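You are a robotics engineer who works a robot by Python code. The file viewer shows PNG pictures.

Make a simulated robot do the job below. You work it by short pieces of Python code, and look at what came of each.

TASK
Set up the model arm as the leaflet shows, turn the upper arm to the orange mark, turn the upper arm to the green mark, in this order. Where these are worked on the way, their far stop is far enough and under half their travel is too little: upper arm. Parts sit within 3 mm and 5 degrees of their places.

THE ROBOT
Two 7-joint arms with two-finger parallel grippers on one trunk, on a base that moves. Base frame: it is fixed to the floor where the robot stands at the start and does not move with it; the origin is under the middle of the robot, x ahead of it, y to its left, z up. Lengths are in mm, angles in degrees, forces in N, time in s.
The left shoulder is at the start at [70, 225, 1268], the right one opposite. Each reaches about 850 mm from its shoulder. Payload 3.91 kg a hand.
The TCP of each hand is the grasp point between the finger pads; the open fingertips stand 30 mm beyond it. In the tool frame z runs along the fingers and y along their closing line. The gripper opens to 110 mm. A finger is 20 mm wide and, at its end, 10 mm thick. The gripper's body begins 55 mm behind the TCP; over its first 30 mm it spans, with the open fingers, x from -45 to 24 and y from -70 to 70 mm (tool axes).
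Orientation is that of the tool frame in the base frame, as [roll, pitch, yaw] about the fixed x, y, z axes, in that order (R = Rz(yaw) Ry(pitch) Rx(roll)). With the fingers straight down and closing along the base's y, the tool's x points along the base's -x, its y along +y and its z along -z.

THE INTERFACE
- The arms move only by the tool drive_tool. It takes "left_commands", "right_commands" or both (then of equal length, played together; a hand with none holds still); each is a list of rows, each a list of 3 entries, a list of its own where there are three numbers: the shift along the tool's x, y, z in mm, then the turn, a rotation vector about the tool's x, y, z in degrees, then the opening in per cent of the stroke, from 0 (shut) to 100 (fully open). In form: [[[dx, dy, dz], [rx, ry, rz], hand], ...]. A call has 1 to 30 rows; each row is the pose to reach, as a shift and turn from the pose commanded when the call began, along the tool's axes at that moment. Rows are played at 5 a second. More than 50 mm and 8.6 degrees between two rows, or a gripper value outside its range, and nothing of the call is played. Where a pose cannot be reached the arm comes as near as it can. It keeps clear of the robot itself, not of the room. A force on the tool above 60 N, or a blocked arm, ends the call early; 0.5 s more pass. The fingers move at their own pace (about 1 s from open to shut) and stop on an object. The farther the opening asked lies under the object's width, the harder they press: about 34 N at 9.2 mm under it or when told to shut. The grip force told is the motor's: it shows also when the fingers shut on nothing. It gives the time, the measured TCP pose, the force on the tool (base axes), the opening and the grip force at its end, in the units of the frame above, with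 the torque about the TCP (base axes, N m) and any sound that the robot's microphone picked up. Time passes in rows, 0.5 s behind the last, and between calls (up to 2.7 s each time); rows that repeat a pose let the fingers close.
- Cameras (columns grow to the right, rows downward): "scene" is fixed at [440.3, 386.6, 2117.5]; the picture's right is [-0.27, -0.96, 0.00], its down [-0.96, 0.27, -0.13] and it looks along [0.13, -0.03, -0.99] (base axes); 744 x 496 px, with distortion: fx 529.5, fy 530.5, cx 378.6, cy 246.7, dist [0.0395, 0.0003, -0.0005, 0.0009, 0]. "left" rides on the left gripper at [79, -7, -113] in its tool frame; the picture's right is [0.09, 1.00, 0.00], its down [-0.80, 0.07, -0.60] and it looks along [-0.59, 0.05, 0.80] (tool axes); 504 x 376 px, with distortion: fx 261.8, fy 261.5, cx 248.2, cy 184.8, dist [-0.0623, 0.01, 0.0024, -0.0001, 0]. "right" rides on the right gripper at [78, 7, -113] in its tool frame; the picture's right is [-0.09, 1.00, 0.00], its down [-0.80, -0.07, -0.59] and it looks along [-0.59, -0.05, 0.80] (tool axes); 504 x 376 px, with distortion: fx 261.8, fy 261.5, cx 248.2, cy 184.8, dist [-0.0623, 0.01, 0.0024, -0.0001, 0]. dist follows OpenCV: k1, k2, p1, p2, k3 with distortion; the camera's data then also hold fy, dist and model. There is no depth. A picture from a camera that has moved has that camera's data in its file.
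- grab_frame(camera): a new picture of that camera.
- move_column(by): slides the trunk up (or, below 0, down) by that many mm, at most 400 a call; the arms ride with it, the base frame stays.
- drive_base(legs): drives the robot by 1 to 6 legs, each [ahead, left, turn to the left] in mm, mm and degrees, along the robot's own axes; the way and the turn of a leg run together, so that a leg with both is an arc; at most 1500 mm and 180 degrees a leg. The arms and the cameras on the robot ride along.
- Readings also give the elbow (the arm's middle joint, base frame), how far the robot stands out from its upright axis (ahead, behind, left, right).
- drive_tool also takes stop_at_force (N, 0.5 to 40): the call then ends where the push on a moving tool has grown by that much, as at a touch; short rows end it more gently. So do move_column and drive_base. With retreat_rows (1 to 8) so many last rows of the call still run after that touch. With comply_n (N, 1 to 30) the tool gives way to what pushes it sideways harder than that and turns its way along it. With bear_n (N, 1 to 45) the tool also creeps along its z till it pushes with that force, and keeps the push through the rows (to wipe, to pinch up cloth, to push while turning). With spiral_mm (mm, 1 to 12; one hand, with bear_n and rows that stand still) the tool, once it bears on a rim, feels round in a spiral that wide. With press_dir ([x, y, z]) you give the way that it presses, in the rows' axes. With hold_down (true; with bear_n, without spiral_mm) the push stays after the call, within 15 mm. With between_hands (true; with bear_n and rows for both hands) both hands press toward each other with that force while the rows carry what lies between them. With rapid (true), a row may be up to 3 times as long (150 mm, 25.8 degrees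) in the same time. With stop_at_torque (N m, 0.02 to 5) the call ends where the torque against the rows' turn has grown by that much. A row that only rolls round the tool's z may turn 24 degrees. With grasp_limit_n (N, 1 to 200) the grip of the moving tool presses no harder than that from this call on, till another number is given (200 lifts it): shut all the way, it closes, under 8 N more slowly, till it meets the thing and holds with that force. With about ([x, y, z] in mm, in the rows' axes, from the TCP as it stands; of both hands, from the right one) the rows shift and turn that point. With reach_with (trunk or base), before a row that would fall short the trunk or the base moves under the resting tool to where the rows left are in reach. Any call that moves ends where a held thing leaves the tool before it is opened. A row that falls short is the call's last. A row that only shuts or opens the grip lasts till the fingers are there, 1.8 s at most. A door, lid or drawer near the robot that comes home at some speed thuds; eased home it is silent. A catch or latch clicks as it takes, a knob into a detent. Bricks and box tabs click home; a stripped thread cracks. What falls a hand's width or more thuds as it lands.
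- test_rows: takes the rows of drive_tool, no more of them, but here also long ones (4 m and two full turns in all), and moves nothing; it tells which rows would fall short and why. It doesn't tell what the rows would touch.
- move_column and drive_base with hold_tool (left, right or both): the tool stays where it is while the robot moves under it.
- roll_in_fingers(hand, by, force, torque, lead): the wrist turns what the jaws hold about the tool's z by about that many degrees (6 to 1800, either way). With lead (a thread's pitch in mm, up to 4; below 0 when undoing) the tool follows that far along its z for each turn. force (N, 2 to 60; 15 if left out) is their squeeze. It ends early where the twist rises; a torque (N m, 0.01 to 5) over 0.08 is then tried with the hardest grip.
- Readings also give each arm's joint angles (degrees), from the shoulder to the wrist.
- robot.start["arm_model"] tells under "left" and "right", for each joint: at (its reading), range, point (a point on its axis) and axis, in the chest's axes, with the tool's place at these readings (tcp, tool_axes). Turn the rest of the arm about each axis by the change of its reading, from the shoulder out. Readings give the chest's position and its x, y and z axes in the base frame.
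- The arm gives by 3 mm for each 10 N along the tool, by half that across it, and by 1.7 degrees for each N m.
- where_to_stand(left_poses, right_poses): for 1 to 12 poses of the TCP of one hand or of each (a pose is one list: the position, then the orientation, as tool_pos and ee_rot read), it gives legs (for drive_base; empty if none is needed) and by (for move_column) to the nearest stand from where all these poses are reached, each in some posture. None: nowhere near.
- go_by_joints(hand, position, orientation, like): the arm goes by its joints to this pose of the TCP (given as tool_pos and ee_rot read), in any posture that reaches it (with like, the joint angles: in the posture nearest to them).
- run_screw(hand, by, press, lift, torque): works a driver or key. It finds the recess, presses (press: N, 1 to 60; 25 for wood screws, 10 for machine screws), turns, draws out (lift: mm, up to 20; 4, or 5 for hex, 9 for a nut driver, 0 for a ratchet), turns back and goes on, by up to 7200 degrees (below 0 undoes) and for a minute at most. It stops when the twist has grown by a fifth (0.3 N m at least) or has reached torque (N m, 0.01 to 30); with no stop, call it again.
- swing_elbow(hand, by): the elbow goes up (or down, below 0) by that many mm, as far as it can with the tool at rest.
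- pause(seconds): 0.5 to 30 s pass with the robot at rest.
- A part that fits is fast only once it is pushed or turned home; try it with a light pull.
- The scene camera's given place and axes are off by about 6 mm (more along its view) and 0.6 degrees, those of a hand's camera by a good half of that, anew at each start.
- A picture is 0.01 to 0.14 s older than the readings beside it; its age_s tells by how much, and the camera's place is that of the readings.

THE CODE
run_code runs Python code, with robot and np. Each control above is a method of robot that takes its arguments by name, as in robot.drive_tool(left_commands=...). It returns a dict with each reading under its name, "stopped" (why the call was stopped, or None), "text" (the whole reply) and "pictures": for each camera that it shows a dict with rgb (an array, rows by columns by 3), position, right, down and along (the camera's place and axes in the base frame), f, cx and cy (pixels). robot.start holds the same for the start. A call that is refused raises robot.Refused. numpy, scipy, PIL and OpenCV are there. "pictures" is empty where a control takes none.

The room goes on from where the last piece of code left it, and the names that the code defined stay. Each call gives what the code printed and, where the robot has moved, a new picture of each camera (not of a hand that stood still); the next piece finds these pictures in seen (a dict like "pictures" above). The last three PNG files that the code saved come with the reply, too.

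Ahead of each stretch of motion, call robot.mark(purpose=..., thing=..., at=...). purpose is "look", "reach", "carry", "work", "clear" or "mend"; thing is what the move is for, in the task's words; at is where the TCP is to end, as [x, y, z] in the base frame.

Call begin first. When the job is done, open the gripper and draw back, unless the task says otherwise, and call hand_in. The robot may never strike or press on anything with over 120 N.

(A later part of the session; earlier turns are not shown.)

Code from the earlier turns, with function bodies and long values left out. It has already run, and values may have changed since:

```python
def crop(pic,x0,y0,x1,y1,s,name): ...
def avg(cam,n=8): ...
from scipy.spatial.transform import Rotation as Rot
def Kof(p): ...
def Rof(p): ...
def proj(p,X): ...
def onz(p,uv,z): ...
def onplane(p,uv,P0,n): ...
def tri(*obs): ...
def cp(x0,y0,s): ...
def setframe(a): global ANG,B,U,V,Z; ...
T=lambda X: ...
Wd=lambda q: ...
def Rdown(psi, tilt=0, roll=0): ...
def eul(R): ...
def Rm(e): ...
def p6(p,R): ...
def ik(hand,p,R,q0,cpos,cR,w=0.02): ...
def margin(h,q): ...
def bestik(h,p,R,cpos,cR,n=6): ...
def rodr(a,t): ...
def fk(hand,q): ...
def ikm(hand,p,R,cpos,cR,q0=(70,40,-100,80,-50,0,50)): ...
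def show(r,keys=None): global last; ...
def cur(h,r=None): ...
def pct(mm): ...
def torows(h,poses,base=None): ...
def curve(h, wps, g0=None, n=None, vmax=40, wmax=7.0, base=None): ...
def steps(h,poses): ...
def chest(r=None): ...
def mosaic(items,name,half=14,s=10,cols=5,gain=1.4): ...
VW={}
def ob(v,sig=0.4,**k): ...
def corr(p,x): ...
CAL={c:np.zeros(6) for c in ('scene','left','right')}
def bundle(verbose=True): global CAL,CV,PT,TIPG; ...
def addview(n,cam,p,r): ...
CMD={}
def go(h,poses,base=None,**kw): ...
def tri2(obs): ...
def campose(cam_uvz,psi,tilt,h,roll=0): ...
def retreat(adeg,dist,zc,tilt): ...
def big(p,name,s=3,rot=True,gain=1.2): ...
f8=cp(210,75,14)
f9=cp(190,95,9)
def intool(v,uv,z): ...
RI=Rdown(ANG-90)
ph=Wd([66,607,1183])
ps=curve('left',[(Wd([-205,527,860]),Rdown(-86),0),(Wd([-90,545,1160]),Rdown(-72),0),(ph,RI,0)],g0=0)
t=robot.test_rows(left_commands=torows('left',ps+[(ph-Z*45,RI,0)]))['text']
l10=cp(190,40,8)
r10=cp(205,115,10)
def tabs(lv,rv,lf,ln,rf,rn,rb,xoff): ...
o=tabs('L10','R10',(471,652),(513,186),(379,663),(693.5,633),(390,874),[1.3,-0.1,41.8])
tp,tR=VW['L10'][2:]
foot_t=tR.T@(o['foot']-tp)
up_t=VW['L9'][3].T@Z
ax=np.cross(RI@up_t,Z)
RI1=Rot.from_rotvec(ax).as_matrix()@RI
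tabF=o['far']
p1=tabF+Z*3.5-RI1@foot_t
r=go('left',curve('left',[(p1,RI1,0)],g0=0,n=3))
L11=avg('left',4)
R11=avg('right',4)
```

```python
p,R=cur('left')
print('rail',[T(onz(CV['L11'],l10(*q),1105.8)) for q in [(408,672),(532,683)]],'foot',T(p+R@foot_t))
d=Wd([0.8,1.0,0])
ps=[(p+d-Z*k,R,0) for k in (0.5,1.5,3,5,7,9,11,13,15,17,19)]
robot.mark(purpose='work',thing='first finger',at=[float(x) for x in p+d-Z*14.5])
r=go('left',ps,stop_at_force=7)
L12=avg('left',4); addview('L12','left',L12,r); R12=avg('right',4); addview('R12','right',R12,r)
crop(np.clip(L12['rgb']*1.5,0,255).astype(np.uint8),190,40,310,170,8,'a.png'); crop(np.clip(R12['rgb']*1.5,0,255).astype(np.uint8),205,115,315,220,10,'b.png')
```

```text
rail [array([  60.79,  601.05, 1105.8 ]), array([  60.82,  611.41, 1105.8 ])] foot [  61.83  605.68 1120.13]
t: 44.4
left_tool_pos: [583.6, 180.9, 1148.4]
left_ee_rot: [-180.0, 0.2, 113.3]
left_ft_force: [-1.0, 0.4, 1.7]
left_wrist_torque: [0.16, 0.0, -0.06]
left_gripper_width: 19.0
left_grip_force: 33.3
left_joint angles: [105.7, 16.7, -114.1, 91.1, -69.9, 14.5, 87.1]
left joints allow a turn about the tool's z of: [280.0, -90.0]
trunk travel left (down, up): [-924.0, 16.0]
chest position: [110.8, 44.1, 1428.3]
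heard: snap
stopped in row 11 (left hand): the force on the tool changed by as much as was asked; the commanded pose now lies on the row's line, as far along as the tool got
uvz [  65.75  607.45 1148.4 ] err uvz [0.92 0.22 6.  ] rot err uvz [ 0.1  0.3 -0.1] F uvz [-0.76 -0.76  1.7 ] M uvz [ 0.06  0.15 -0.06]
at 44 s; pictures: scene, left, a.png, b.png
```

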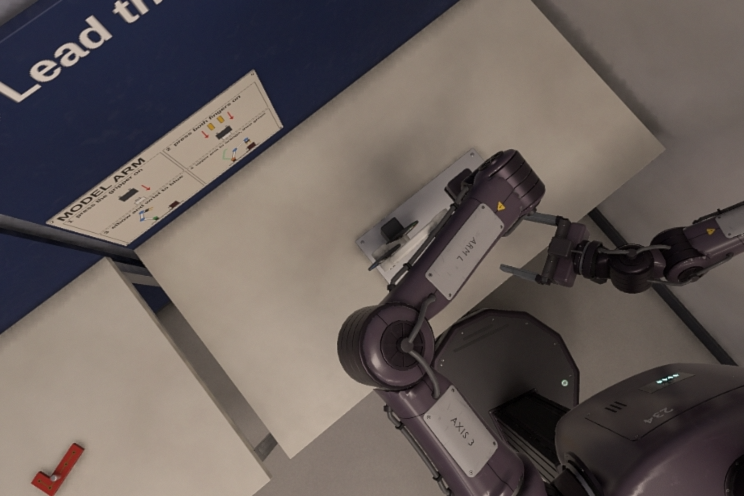

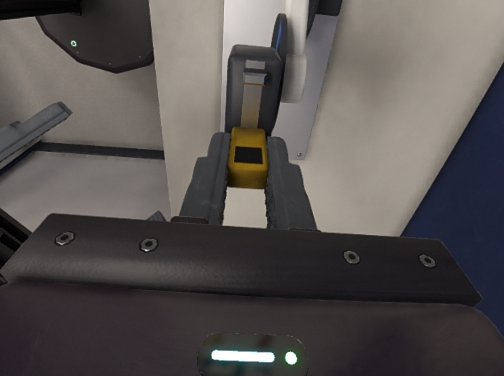

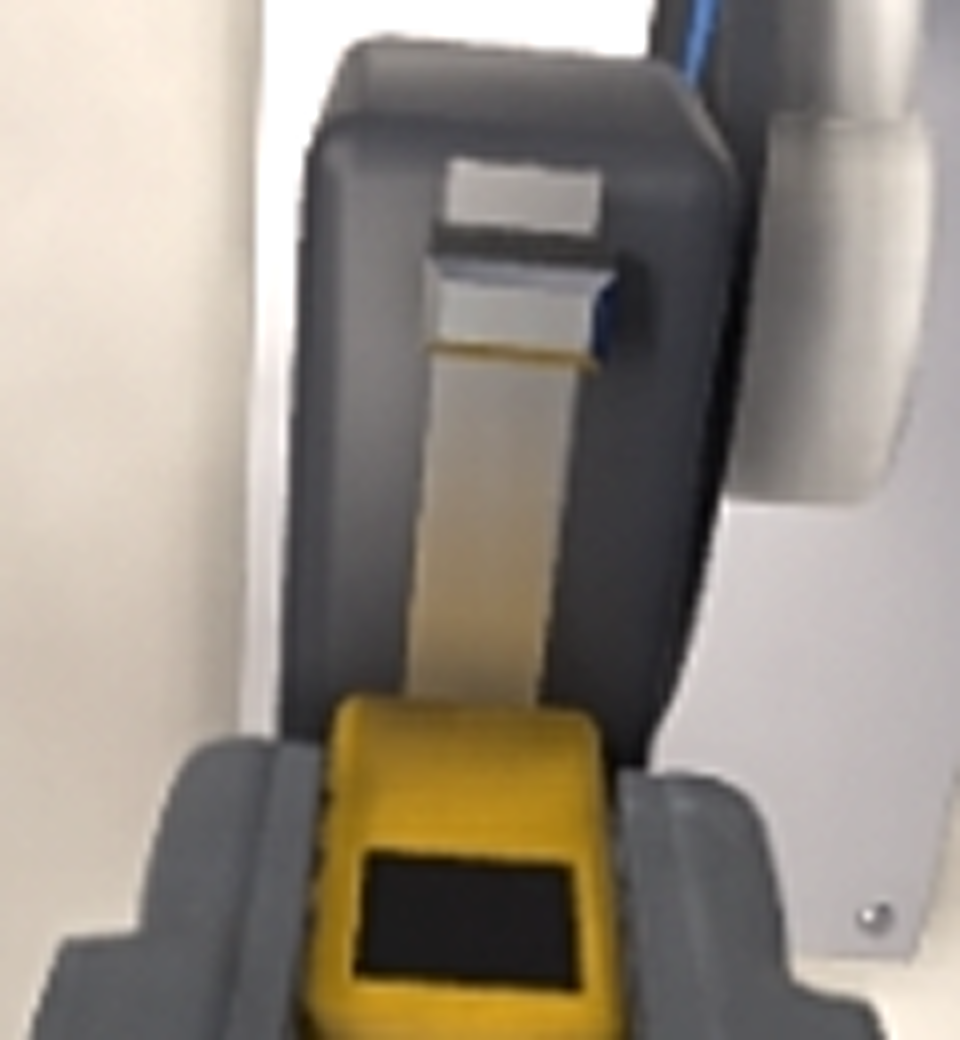

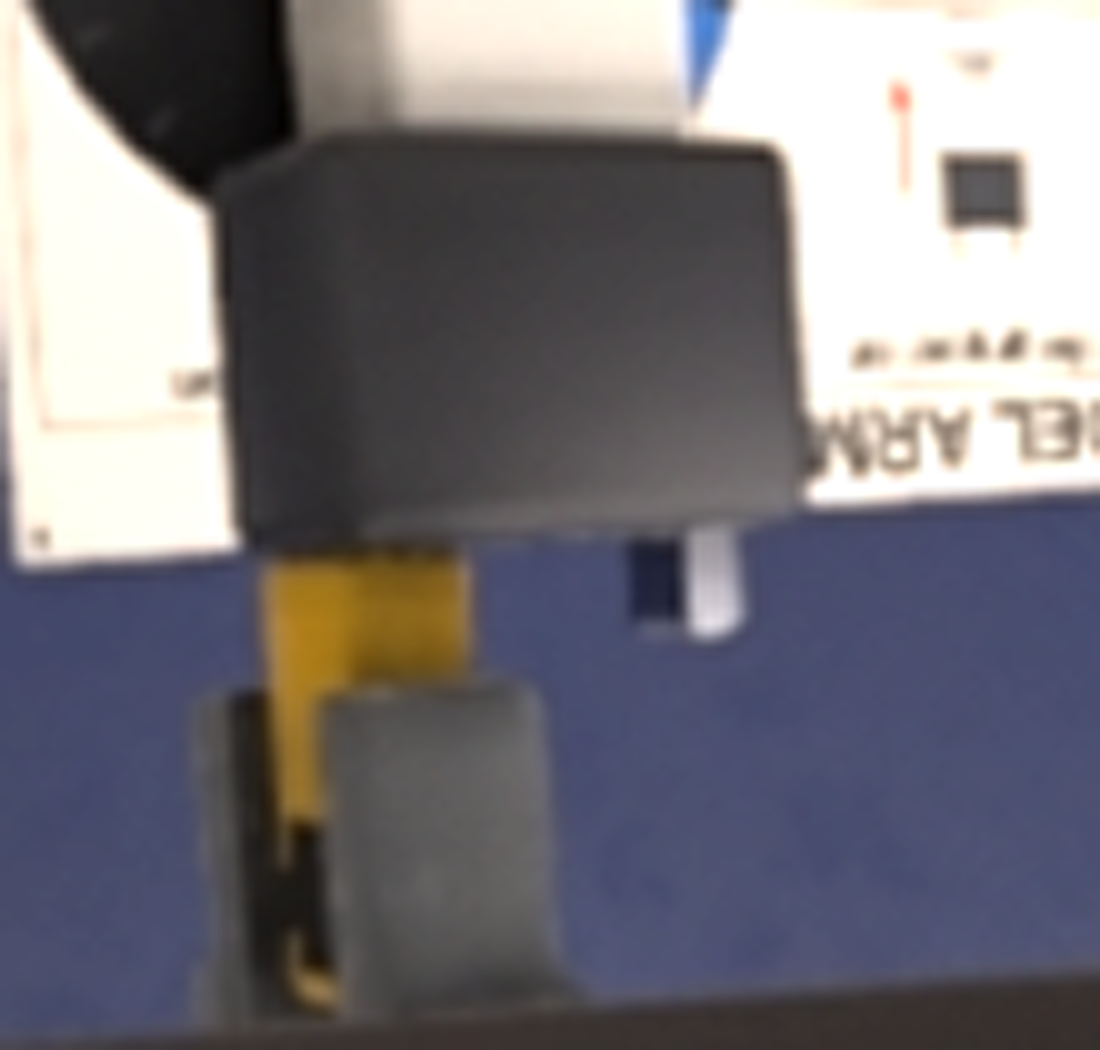

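```python
p,R=cur('left'); pseat=p.copy(); Rseat=R.copy(); pseat1=p.copy()
r=go('left',[(p+Z*d,R,0) for d in (0.8,1.6,2.2,2.2,2.2)],stop_at_force=6)
```

```text
t: 45.6
left_tool_pos: [583.6, 181.0, 1148.5]
left_ee_rot: [-180.0, 0.2, 113.3]
left_ft_force: [-2.3, 0.7, -3.6]
left_mean force: [-2.02, 0.45, -3.89]
left_wrist_torque: [0.14, -0.02, -0.03]
left_gripper_width: 19.0
left_grip_force: 34.3
left_joint angles: [105.8, 16.8, -114.0, 91.3, -70.0, 14.5, 87.2]
left joints allow a turn about the tool's z of: [280.0, -90.0]
trunk travel left (down, up): [-924.0, 16.0]
chest position: [111.0, 46.8, 1428.5]
uvz [  65.66  607.49 1148.5 ] err uvz [-0.09  0.04 -2.1 ] rot err uvz [0. 0. 0.] F uvz [-1.56 -1.83 -3.6 ] M uvz [ 0.07  0.12 -0.03]
at 46 s; pictures: scene
```

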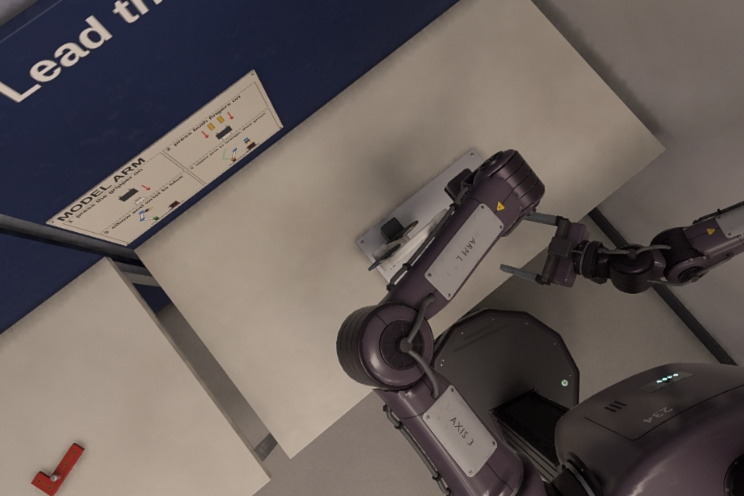

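```python
XA=PT['FA']; pp=XA+Z*45; Rp=Rdown(17.3-90); qa=T(XA)
ps=[(pseat,Rseat,0),(pseat,Rseat,40)]+curve('left',[(Wd([52,607,1185]),Rseat,42),(Wd([-5,580,1192]),Rdown(-68),44),(Wd([-72,510,1100]),Rdown(-70),46),(Wd([qa[0]-1,qa[1],900]),Rp,46),(pp,Rp,46)],g0=40,base=(pseat,Rseat)); print(steps('left',ps)); print(np.array([T(x[0]) for x in ps]))
t=robot.test_rows(left_commands=torows('left',ps))['text']; print(t)
if t.startswith('every'):
    robot.mark(purpose='clear',thing='first finger',at=[float(x) for x in ps[4][0]])
    robot.mark(purpose='reach',thing='second finger',at=[float(x) for x in XA-Z*4])
    r=go('left',ps,base=CMD['left'][:2])
    L13=avg('left',4); addview('L13','left',L13,r); R13=avg('right',4); addview('R13','right',R13,r)
    crop(L13,210,75,290,150,14,'a.png'); crop(np.clip(R13['rgb']*1.5,0,255).astype(np.uint8),205,115,315,220,10,'b.png')
```

```text
(19, np.float64(39.82589698729731), np.float64(0.7957482946860414))
[[  65.75  607.45 1148.4 ]
 [  65.75  607.45 1148.4 ]
 [  62.37  607.92 1165.24]
 [  51.08  606.87 1185.38]
 [  20.29  594.94 1190.61]
 [  -9.23  576.56 1191.6 ]
 [ -31.93  555.59 1178.56]
 [ -52.75  533.63 1152.67]
 [ -67.5   516.37 1121.54]
 [ -72.45  508.92 1092.33]
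 [ -73.8   505.32 1061.82]
 [ -74.7   502.28 1028.29]
 [ -75.21  499.85  992.89]
 [ -75.38  498.1   956.74]
 [ -75.27  497.09  920.97]
 [ -74.97  496.79  886.55]
 [ -74.61  496.7   852.46]
 [ -74.29  496.76  825.17]
 [ -74.1   496.85  811.52]]
every row is in reach
t: 50.4
left_tool_pos: [426.3, 265.5, 810.5]
left_ee_rot: [-179.8, 0.3, 107.4]
left_ft_force: [-0.3, 0.8, 0.4]
left_wrist_torque: [0.0, -0.03, -0.01]
left_gripper_width: 45.0
left_grip_force: 0.1
left_joint angles: [61.9, 27.9, -125.1, 81.9, -38.5, -18.3, 60.7]
left joints allow a turn about the tool's z of: [240.0, -270.0]
trunk travel left (down, up): [-924.0, 16.0]
chest position: [110.3, 45.9, 1428.1]
uvz [-74.36 496.68 810.5 ] err uvz [-0.26 -0.17 -1.02] rot err uvz [-0.23 -0.28  0.1 ] F uvz [-0.85  0.04  0.4 ] M uvz [ 0.03 -0.01 -0.01]
at 50 s; pictures: scene, left, a.png, b.png
```

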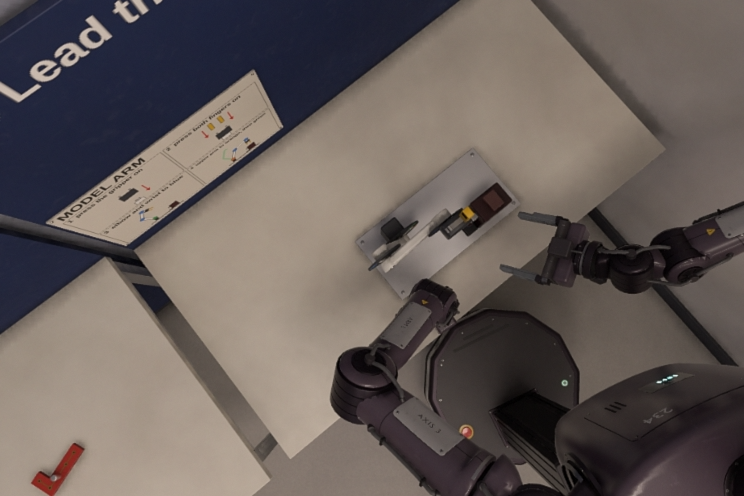

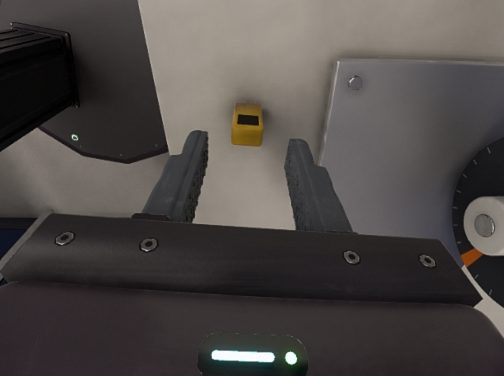

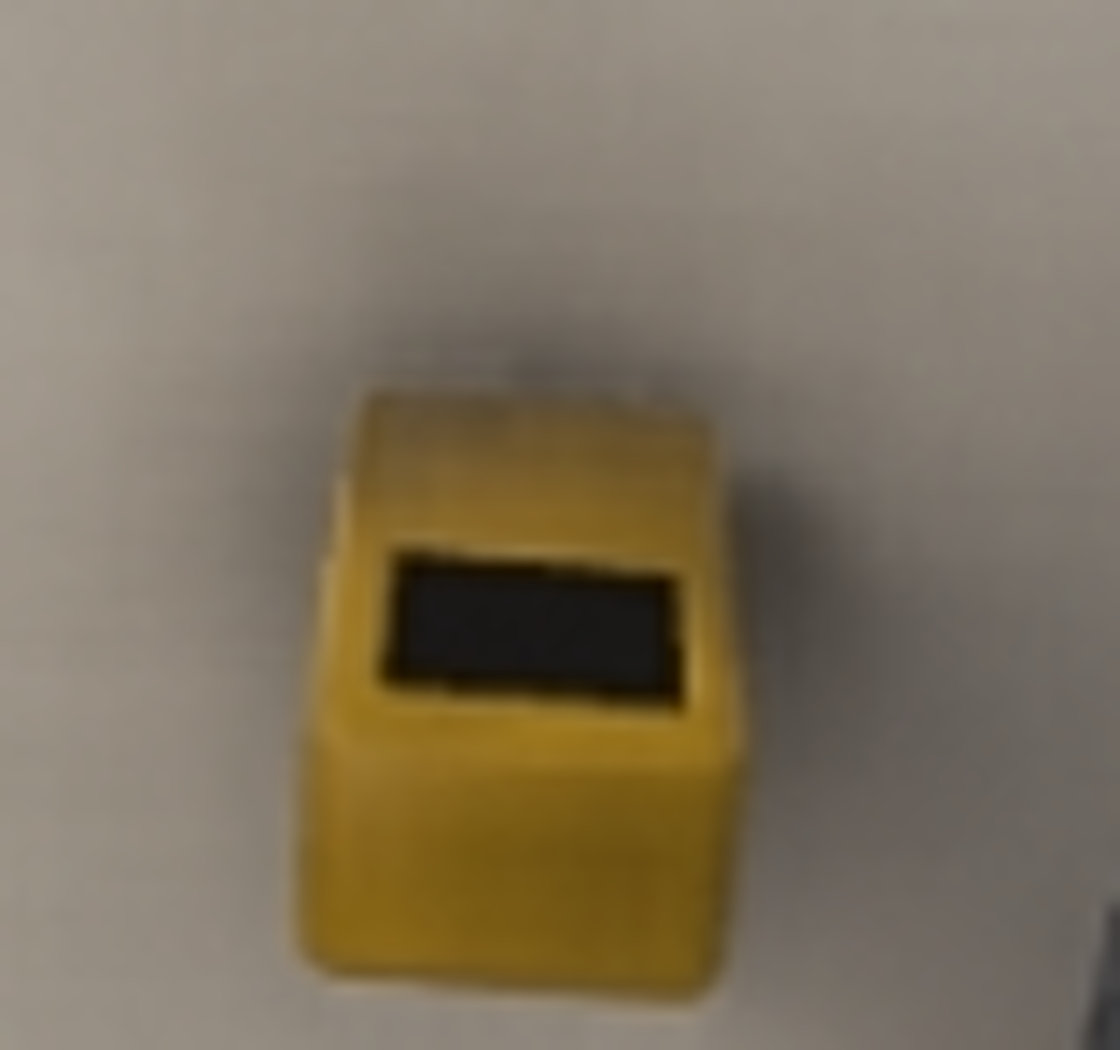

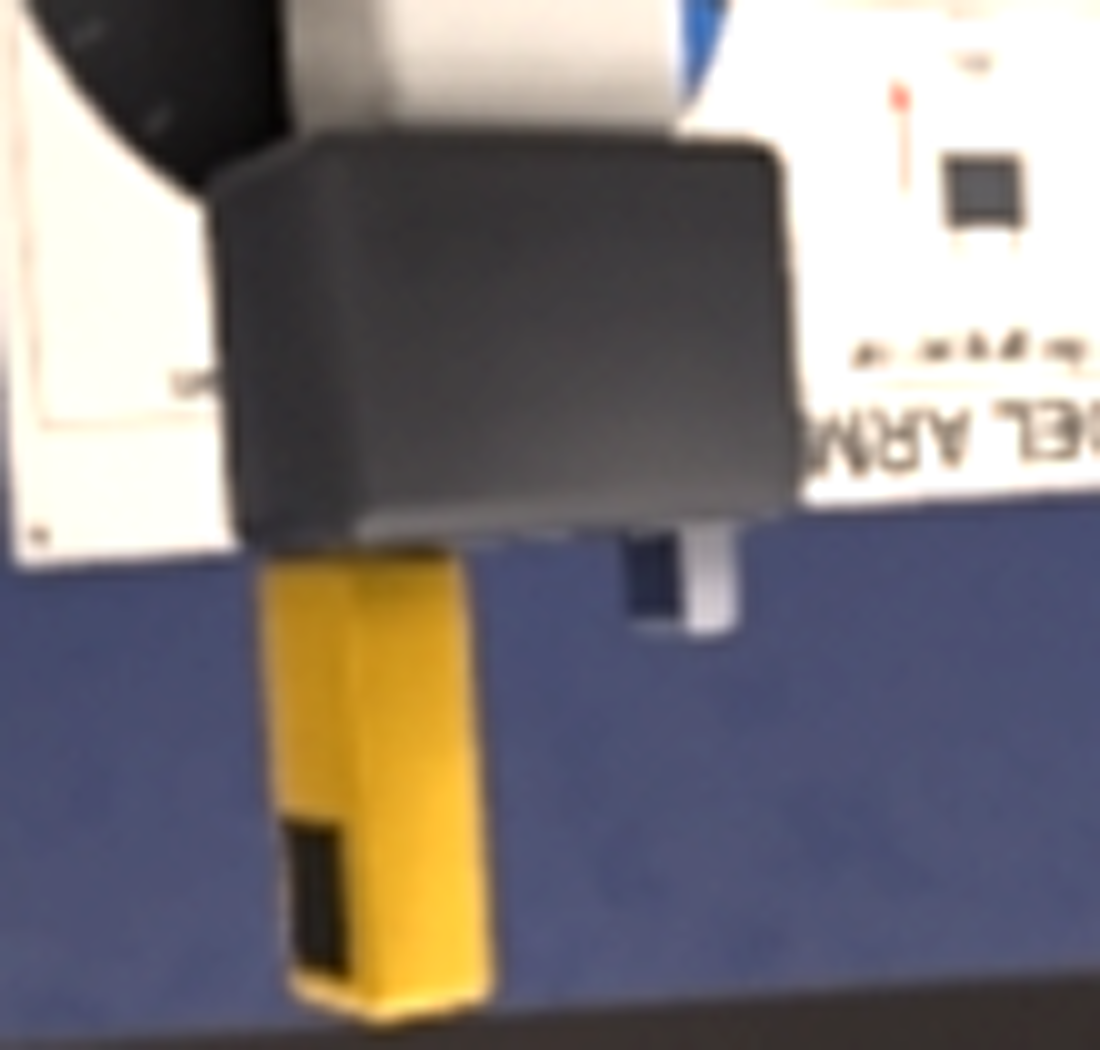

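```python
tp,tR=VW['L13'][2:]
c=np.array([onz(CV['L13'],f8(*q),766.3) for q in [(305,738),(750,768),(722,1008),(293,978)]]); print((c-tp)@tR)
print([(tR.T@(onz(CV['L13'],f8(*q),721.3)-tp))[:2] for q in [(358,385),(718,412)]])
cc=c.mean(0); print(cc,XA)
pA=np.array([*(0.7*cc+0.3*XA)[:2],763.]); RAf=Rdown(17.4-90)
r=go('left',curve('left',[(pA,RAf,34)],n=4)+[(pA,RAf,0)])
L14=avg('left',4); addview('L14','left',L14,r)
crop(np.clip(L14['rgb']*1.4,0,255).astype(np.uint8),190,95,310,205,9,'a.png')
```

```text
[[  5.63 -10.67  44.2 ]
 [  6.04   9.24  44.15]
 [ -6.14   9.41  44.2 ]
 [ -6.44 -10.6   44.26]]
[array([  6.49, -10.49]), array([6.79, 9.23])]
[425.69 264.85 766.3 ] [426.55 265.33 766.52]
t: 52.0
left_tool_pos: [426.0, 264.8, 763.9]
left_ee_rot: [180.0, 0.0, 107.4]
left_ft_force: [-0.4, -0.3, -0.7]
left_wrist_torque: [0.0, -0.03, 0.01]
left_gripper_width: 19.2
left_grip_force: 34.9
left_joint angles: [54.3, 23.7, -122.9, 70.3, -35.2, -16.8, 55.6]
left joints allow a turn about the tool's z of: [240.0, -270.0]
trunk travel left (down, up): [-924.0, 16.0]
chest position: [110.4, 45.7, 1427.9]
uvz [-73.84 496.13 763.9 ] err uvz [ 0.2  -0.03  0.9 ] rot err uvz [ 0. -0.  0.] F uvz [ 0.12 -0.49 -0.7 ] M uvz [ 0.03 -0.01  0.01]
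at 52 s; pictures: scene, left, a.png
```

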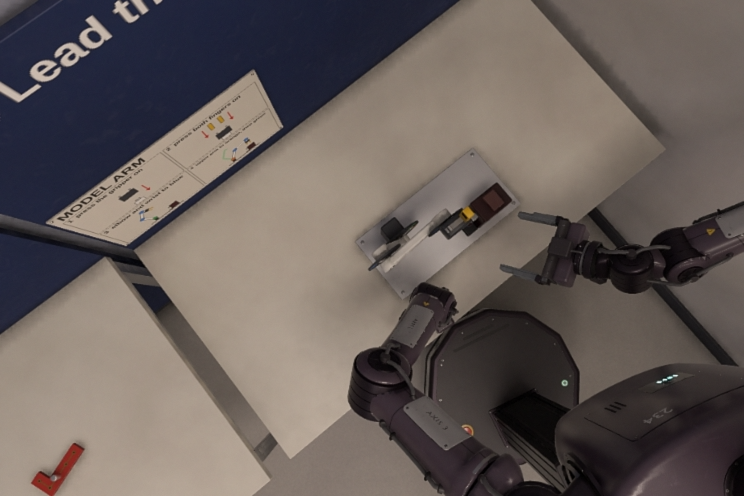

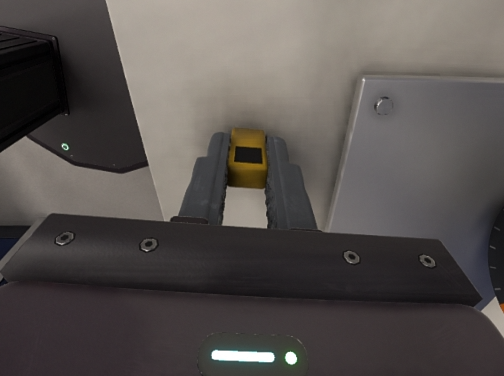

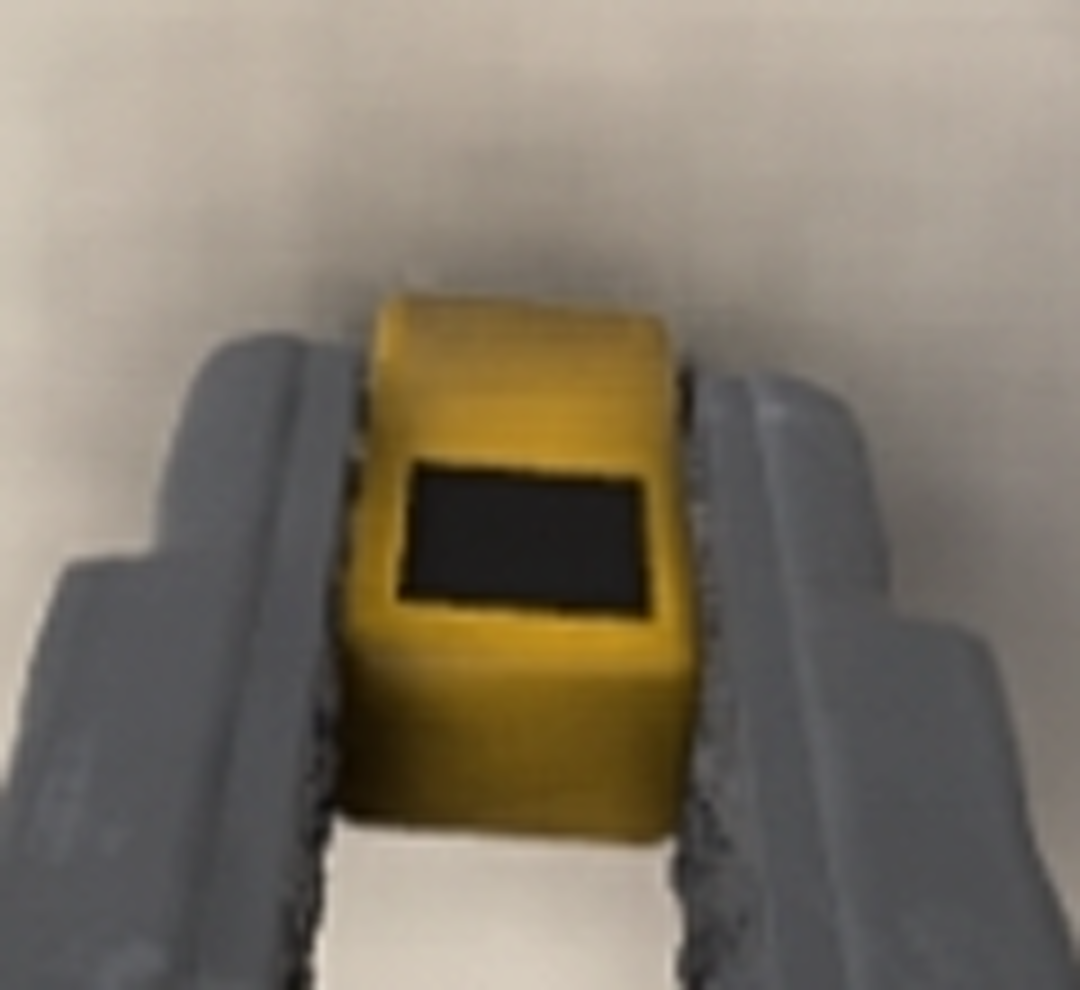

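```python
ph=Wd([26.5,607.5,1168])
ps=curve('left',[(Wd([-75,497,900]),RAf,0),(Wd([-66,520,1120]),Rdown(-70),0),(Wd([-10,585,1188]),Rdown(-67.5),0),(Wd([22,605,1183]),RI,0),(ph,RI,0)],g0=0); print(steps('left',ps)); print(np.array([T(x[0]) for x in ps]))
t=robot.test_rows(left_commands=torows('left',ps+[(ph-Z*30,RI,0)]))['text']; print(t)
if t.startswith('every'):
    robot.mark(purpose='carry',thing='second finger',at=[float(x) for x in Wd([26.5,607.5,1149])])
    r=go('left',ps)
    L15=avg('left',4); addview('L15','left',L15,r); R15=avg('right',4); addview('R15','right',R15,r)
    crop(np.clip(L15['rgb']*1.5,0,255).astype(np.uint8),190,40,310,170,8,'a.png'); crop(np.clip(R15['rgb']*1.5,0,255).astype(np.uint8),205,115,315,220,10,'b.png')
```

```text
(17, np.float64(38.03034098730478), np.float64(0.8802591981663408))
[[ -73.99  496.2   777.46]
 [ -74.29  496.36  804.56]
 [ -74.61  496.58  838.4 ]
 [ -74.86  496.81  872.19]
 [ -75.01  497.06  905.97]
 [ -74.82  498.    941.08]
 [ -74.17  499.98  977.31]
 [ -73.06  502.96 1013.52]
 [ -71.49  506.92 1048.54]
 [ -69.48  511.82 1081.21]
 [ -67.02  517.63 1110.36]
 [ -61.42  527.19 1137.05]
 [ -45.31  547.51 1164.51]
 [ -23.51  571.76 1184.07]
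 [   1.41  593.23 1187.37]
 [  22.9   605.51 1182.03]
 [  26.5   607.5  1168.  ]]
every row is in reach
t: 55.9
left_tool_pos: [568.1, 215.6, 1166.9]
left_ee_rot: [179.6, 0.1, 113.2]
left_ft_force: [0.3, 0.2, -0.5]
left_wrist_torque: [0.0, -0.03, 0.0]
left_gripper_width: 19.1
left_grip_force: 34.1
left_joint angles: [110.5, 23.0, -116.2, 97.9, -69.5, 15.6, 86.7]
left joints allow a turn about the tool's z of: [270.0, -90.0]
trunk travel left (down, up): [-924.0, 16.0]
chest position: [110.5, 45.4, 1430.3]
uvz [  27.75  607.   1166.9 ] err uvz [ 1.25 -0.5  -1.1 ] rot err uvz [ 0.4 -0.1 -0.2] F uvz [-0.06  0.35 -0.5 ] M uvz [ 0.03 -0.01  0.  ]
at 56 s; pictures: scene, left, a.png, b.png
```

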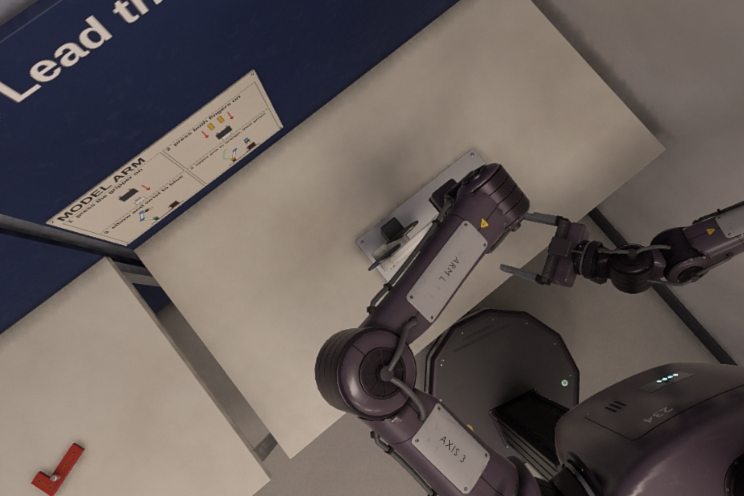

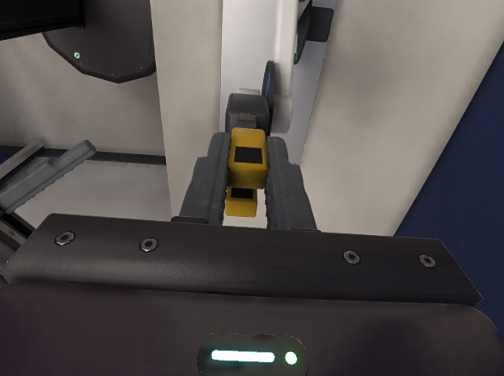

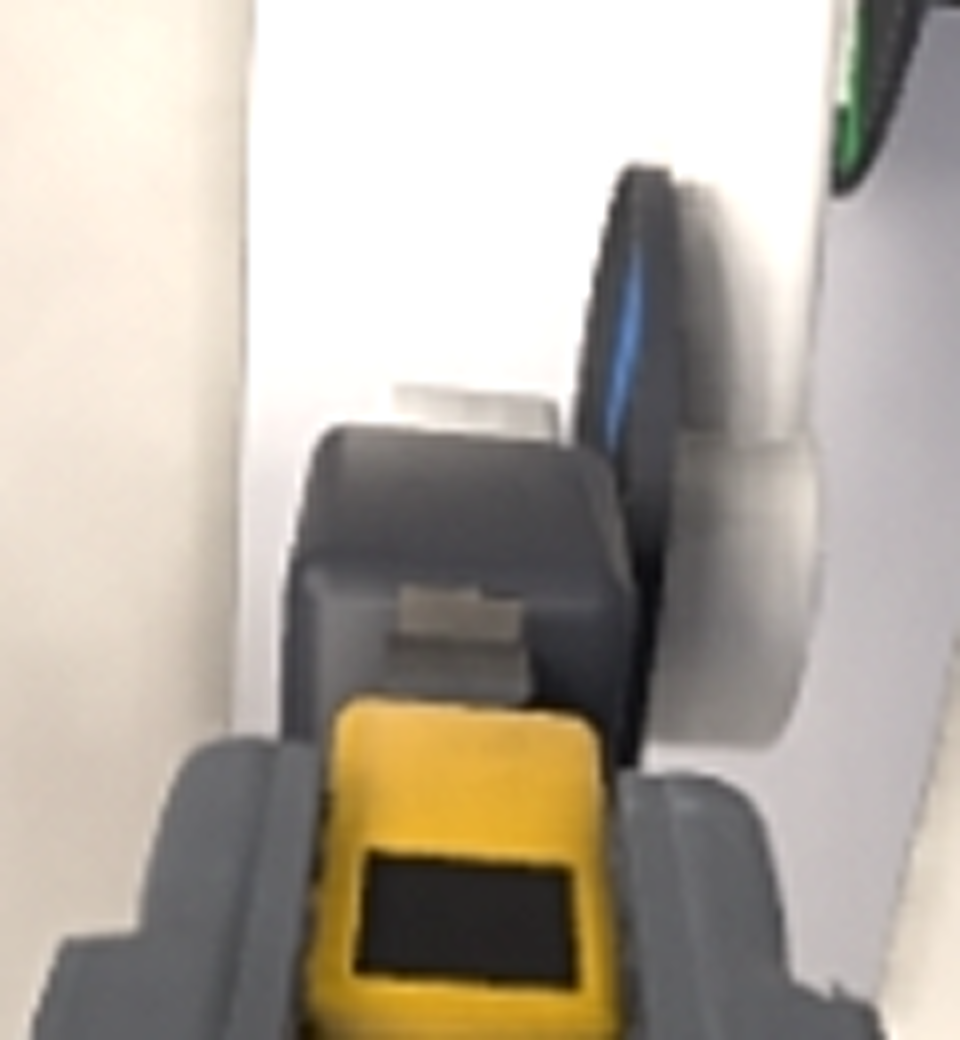

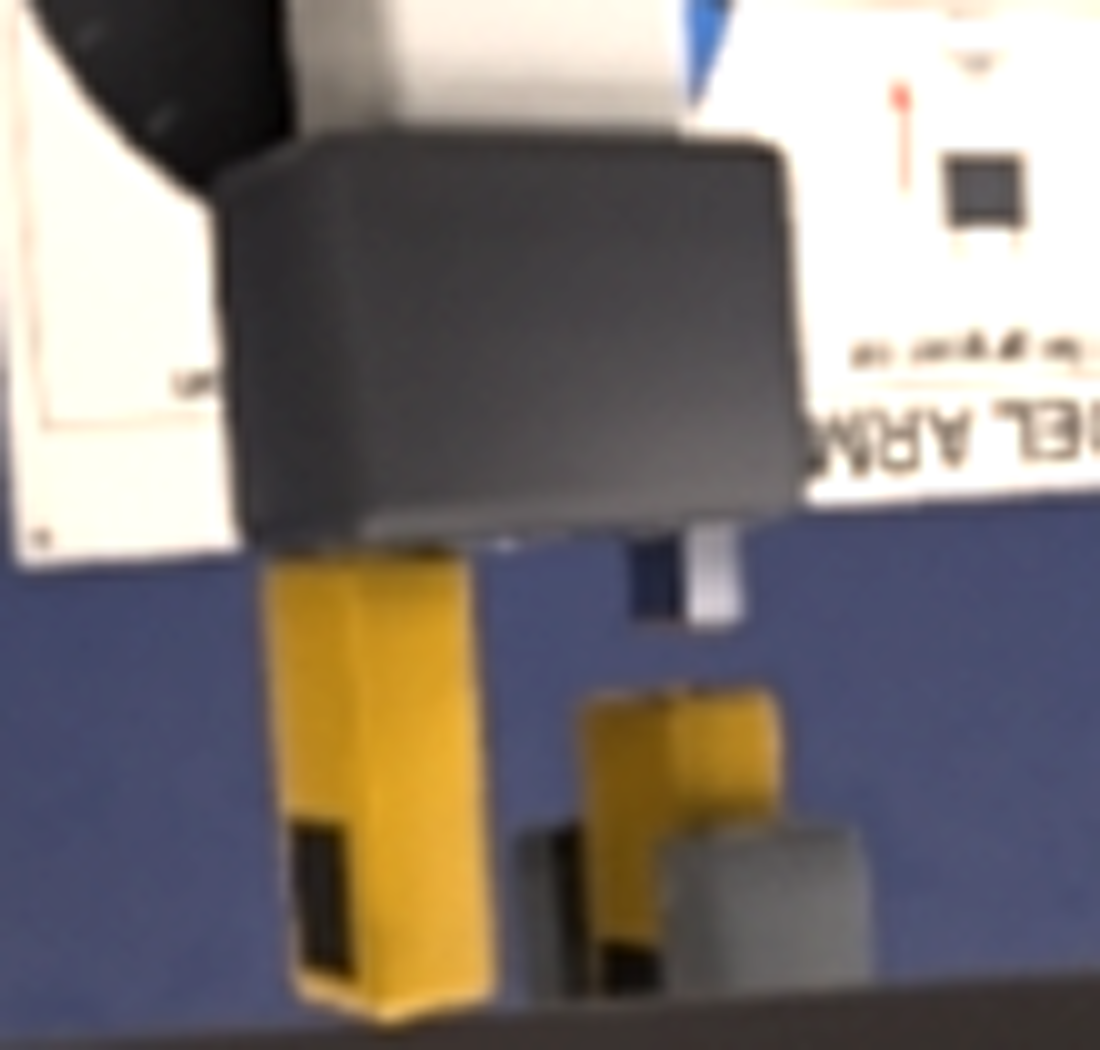

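```python
p,R=cur('left'); ft=p+R@np.array([1.4,-0.1,42])
rl=np.mean([T(onz(CV['L15'],l10(*q),1106.3)) for q in [(398,632),(521,642)]],0); print(rl,T(ft))
dv=float(np.clip(rl[1]-T(ft)[1],-1.2,0)); du=(-1.15-0.5*dv)/0.87; print(du,dv)
ftn=ft+Wd([du*0.9,dv*0.8,0]); Rn=Rot.from_matrix([R,RI]).mean().as_matrix(); pn=ftn-Rn@np.array([1.4,-0.1,42])
ps=[(pn-Z*k,Rn,0) for k in (2,4,6,8,10,12,14,16,18,20,22,24)]
robot.mark(purpose='work',thing='second finger',at=[float(x) for x in pn-Z*18])
r=go('left',ps,stop_at_force=7)
L16=avg('left',4); addview('L16','left',L16,r); R16=avg('right',4); addview('R16','right',R16,r)
crop(np.clip(L16['rgb']*1.5,0,255).astype(np.uint8),190,40,310,170,8,'a.png'); crop(np.clip(R16['rgb']*1.5,0,255).astype(np.uint8),205,115,315,220,10,'b.png')
```

```text
[  22.69  606.46 1106.3 ] [  26.43  607.2  1124.9 ]
-0.8959451580953643 -0.741055424914066
t: 57.7
left_tool_pos: [568.0, 216.4, 1159.1]
left_ee_rot: [-179.9, -0.4, 113.3]
left_ft_force: [1.5, 0.2, 0.1]
left_wrist_torque: [0.02, -0.03, -0.02]
left_gripper_width: 19.1
left_grip_force: 34.1
left_joint angles: [109.5, 22.8, -116.5, 97.5, -69.4, 15.2, 86.5]
left joints allow a turn about the tool's z of: [270.0, -90.0]
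trunk travel left (down, up): [-925.0, 15.0]
chest position: [111.0, 45.0, 1430.2]
stopped in row 7 (left hand): the force on the tool changed by as much as was asked; the commanded pose now lies on the row's line, as far along as the tool got
uvz [  26.98  607.23 1159.1 ] err uvz [-0.    0.67 16.2 ] rot err uvz [-0.3   0.45  0.  ] F uvz [0.41 1.46 0.1 ] M uvz [ 0.04  0.01 -0.02]
at 58 s; pictures: scene, left, a.png, b.png
```

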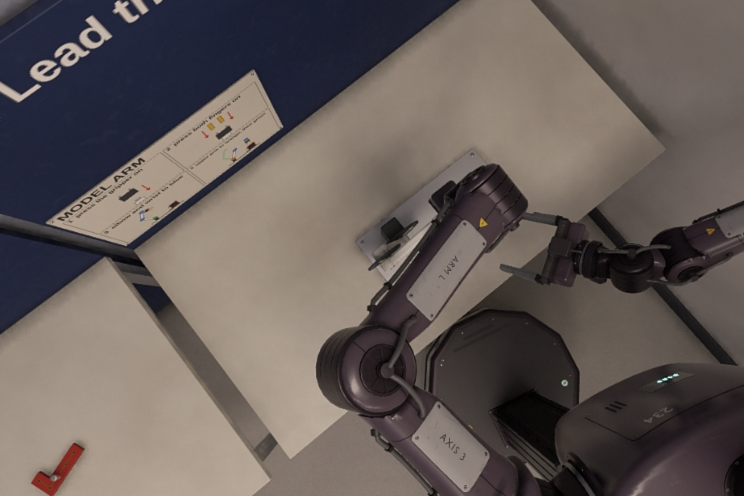

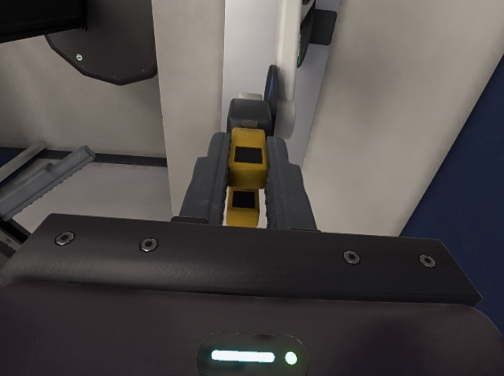

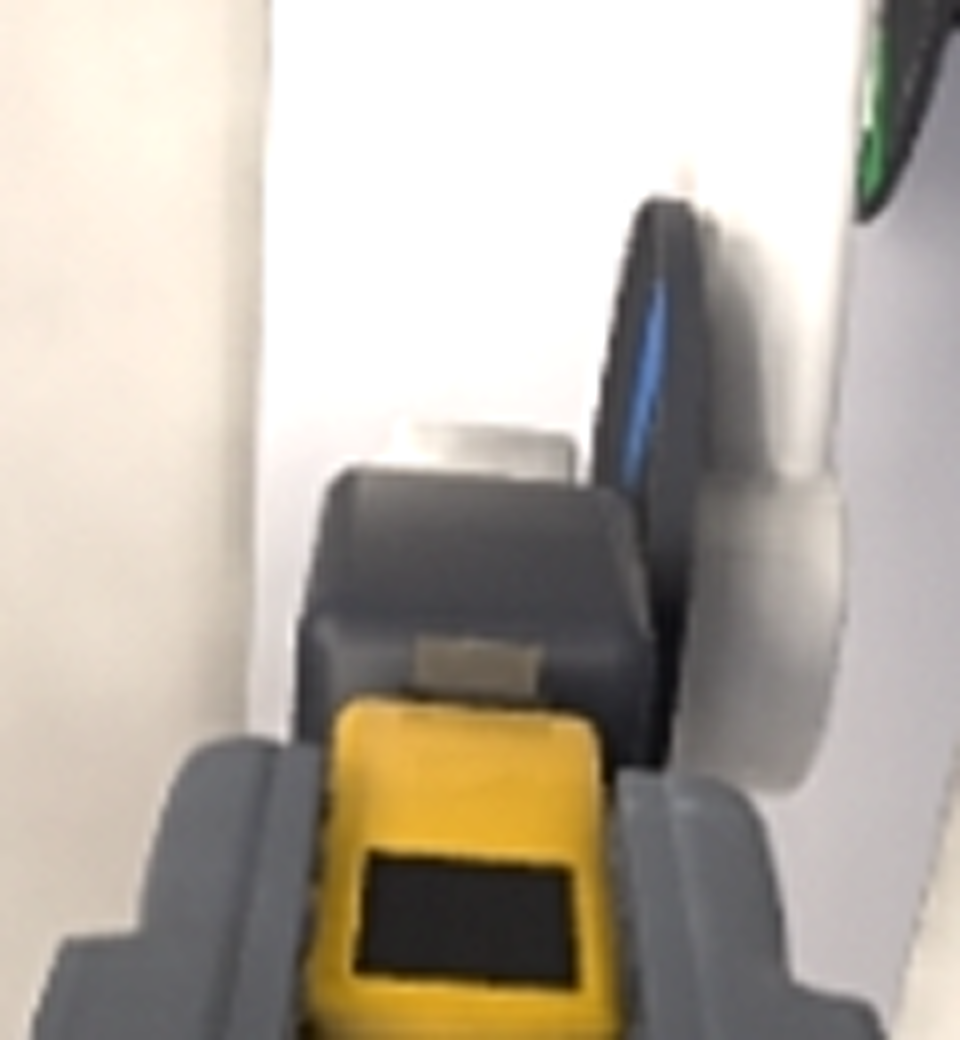

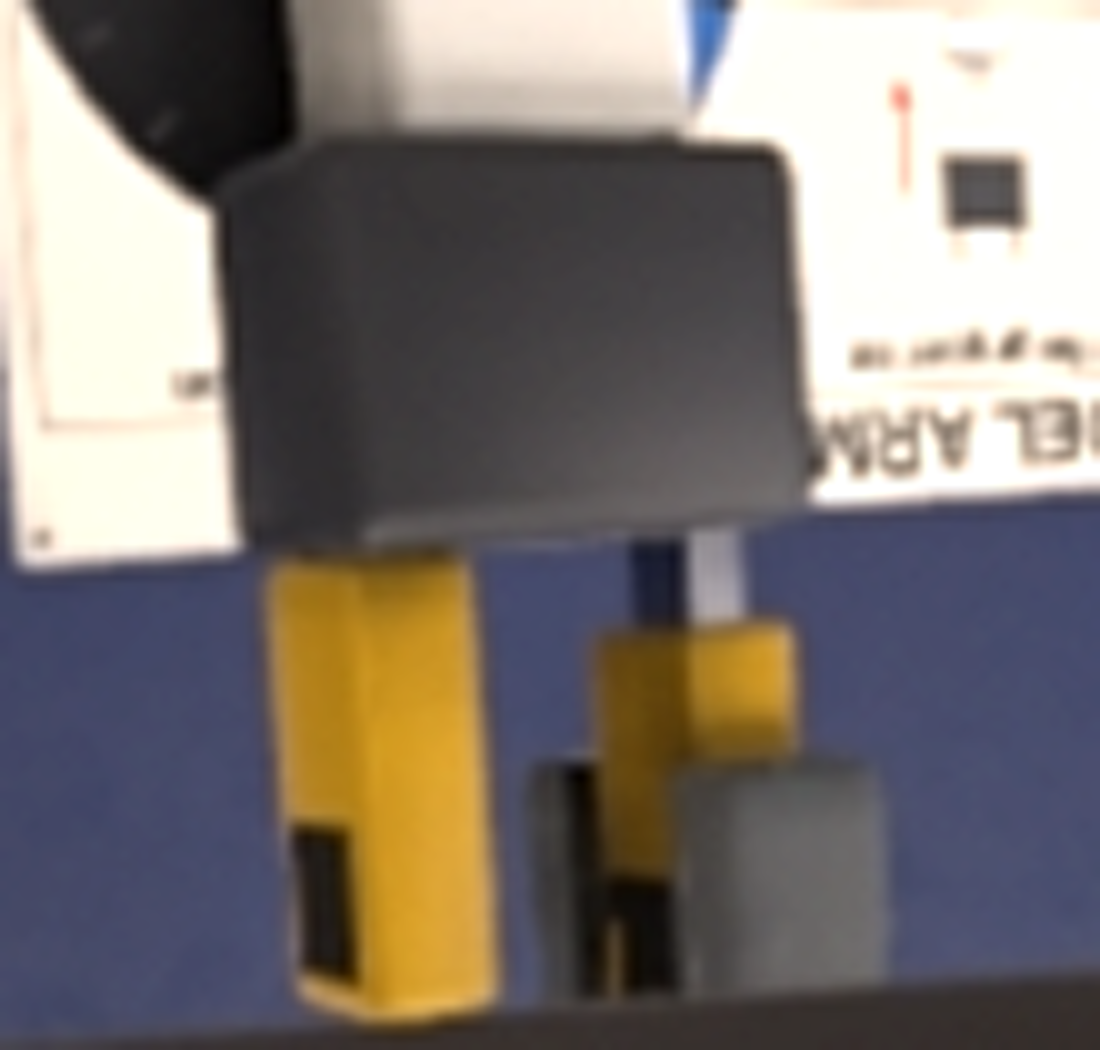

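```python
p,R=cur('left')
d=Wd([0.25,0.7,0])
ps=[(p+d-Z*k,R,0) for k in (0.3,1.5,3,5,7,9,11,13,15,16.5)]
r=go('left',ps,stop_at_force=8)
L17=avg('left',4); addview('L17','left',L17,r); R17=avg('right',4); addview('R17','right',R17,r)
crop(np.clip(L17['rgb']*1.5,0,255).astype(np.uint8),190,40,310,170,8,'a.png'); crop(np.clip(R17['rgb']*1.5,0,255).astype(np.uint8),205,115,315,220,10,'b.png')
```

```text
t: 60.2
left_tool_pos: [568.1, 216.7, 1150.5]
left_ee_rot: [179.9, -0.5, 113.1]
left_ft_force: [1.7, 1.4, -0.5]
left_wrist_torque: [0.08, 0.01, -0.02]
left_gripper_width: 19.1
left_grip_force: 34.1
left_joint angles: [108.4, 22.4, -116.8, 97.1, -69.0, 14.0, 86.6]
left joints allow a turn about the tool's z of: [270.0, -90.0]
trunk travel left (down, up): [-925.0, 15.0]
chest position: [111.0, 45.8, 1430.0]
heard: snap
stopped in row 10 (left hand): the force on the tool changed by as much as was asked; the commanded pose now lies on the row's line, as far along as the tool got
uvz [  26.74  607.44 1150.5 ] err uvz [-0.49 -0.49  7.9 ] rot err uvz [ 0.2  0.1 -0.2] F uvz [-0.61  2.12 -0.5 ] M uvz [ 0.02  0.08 -0.02]
at 60 s; pictures: scene, left, a.png, b.png
```

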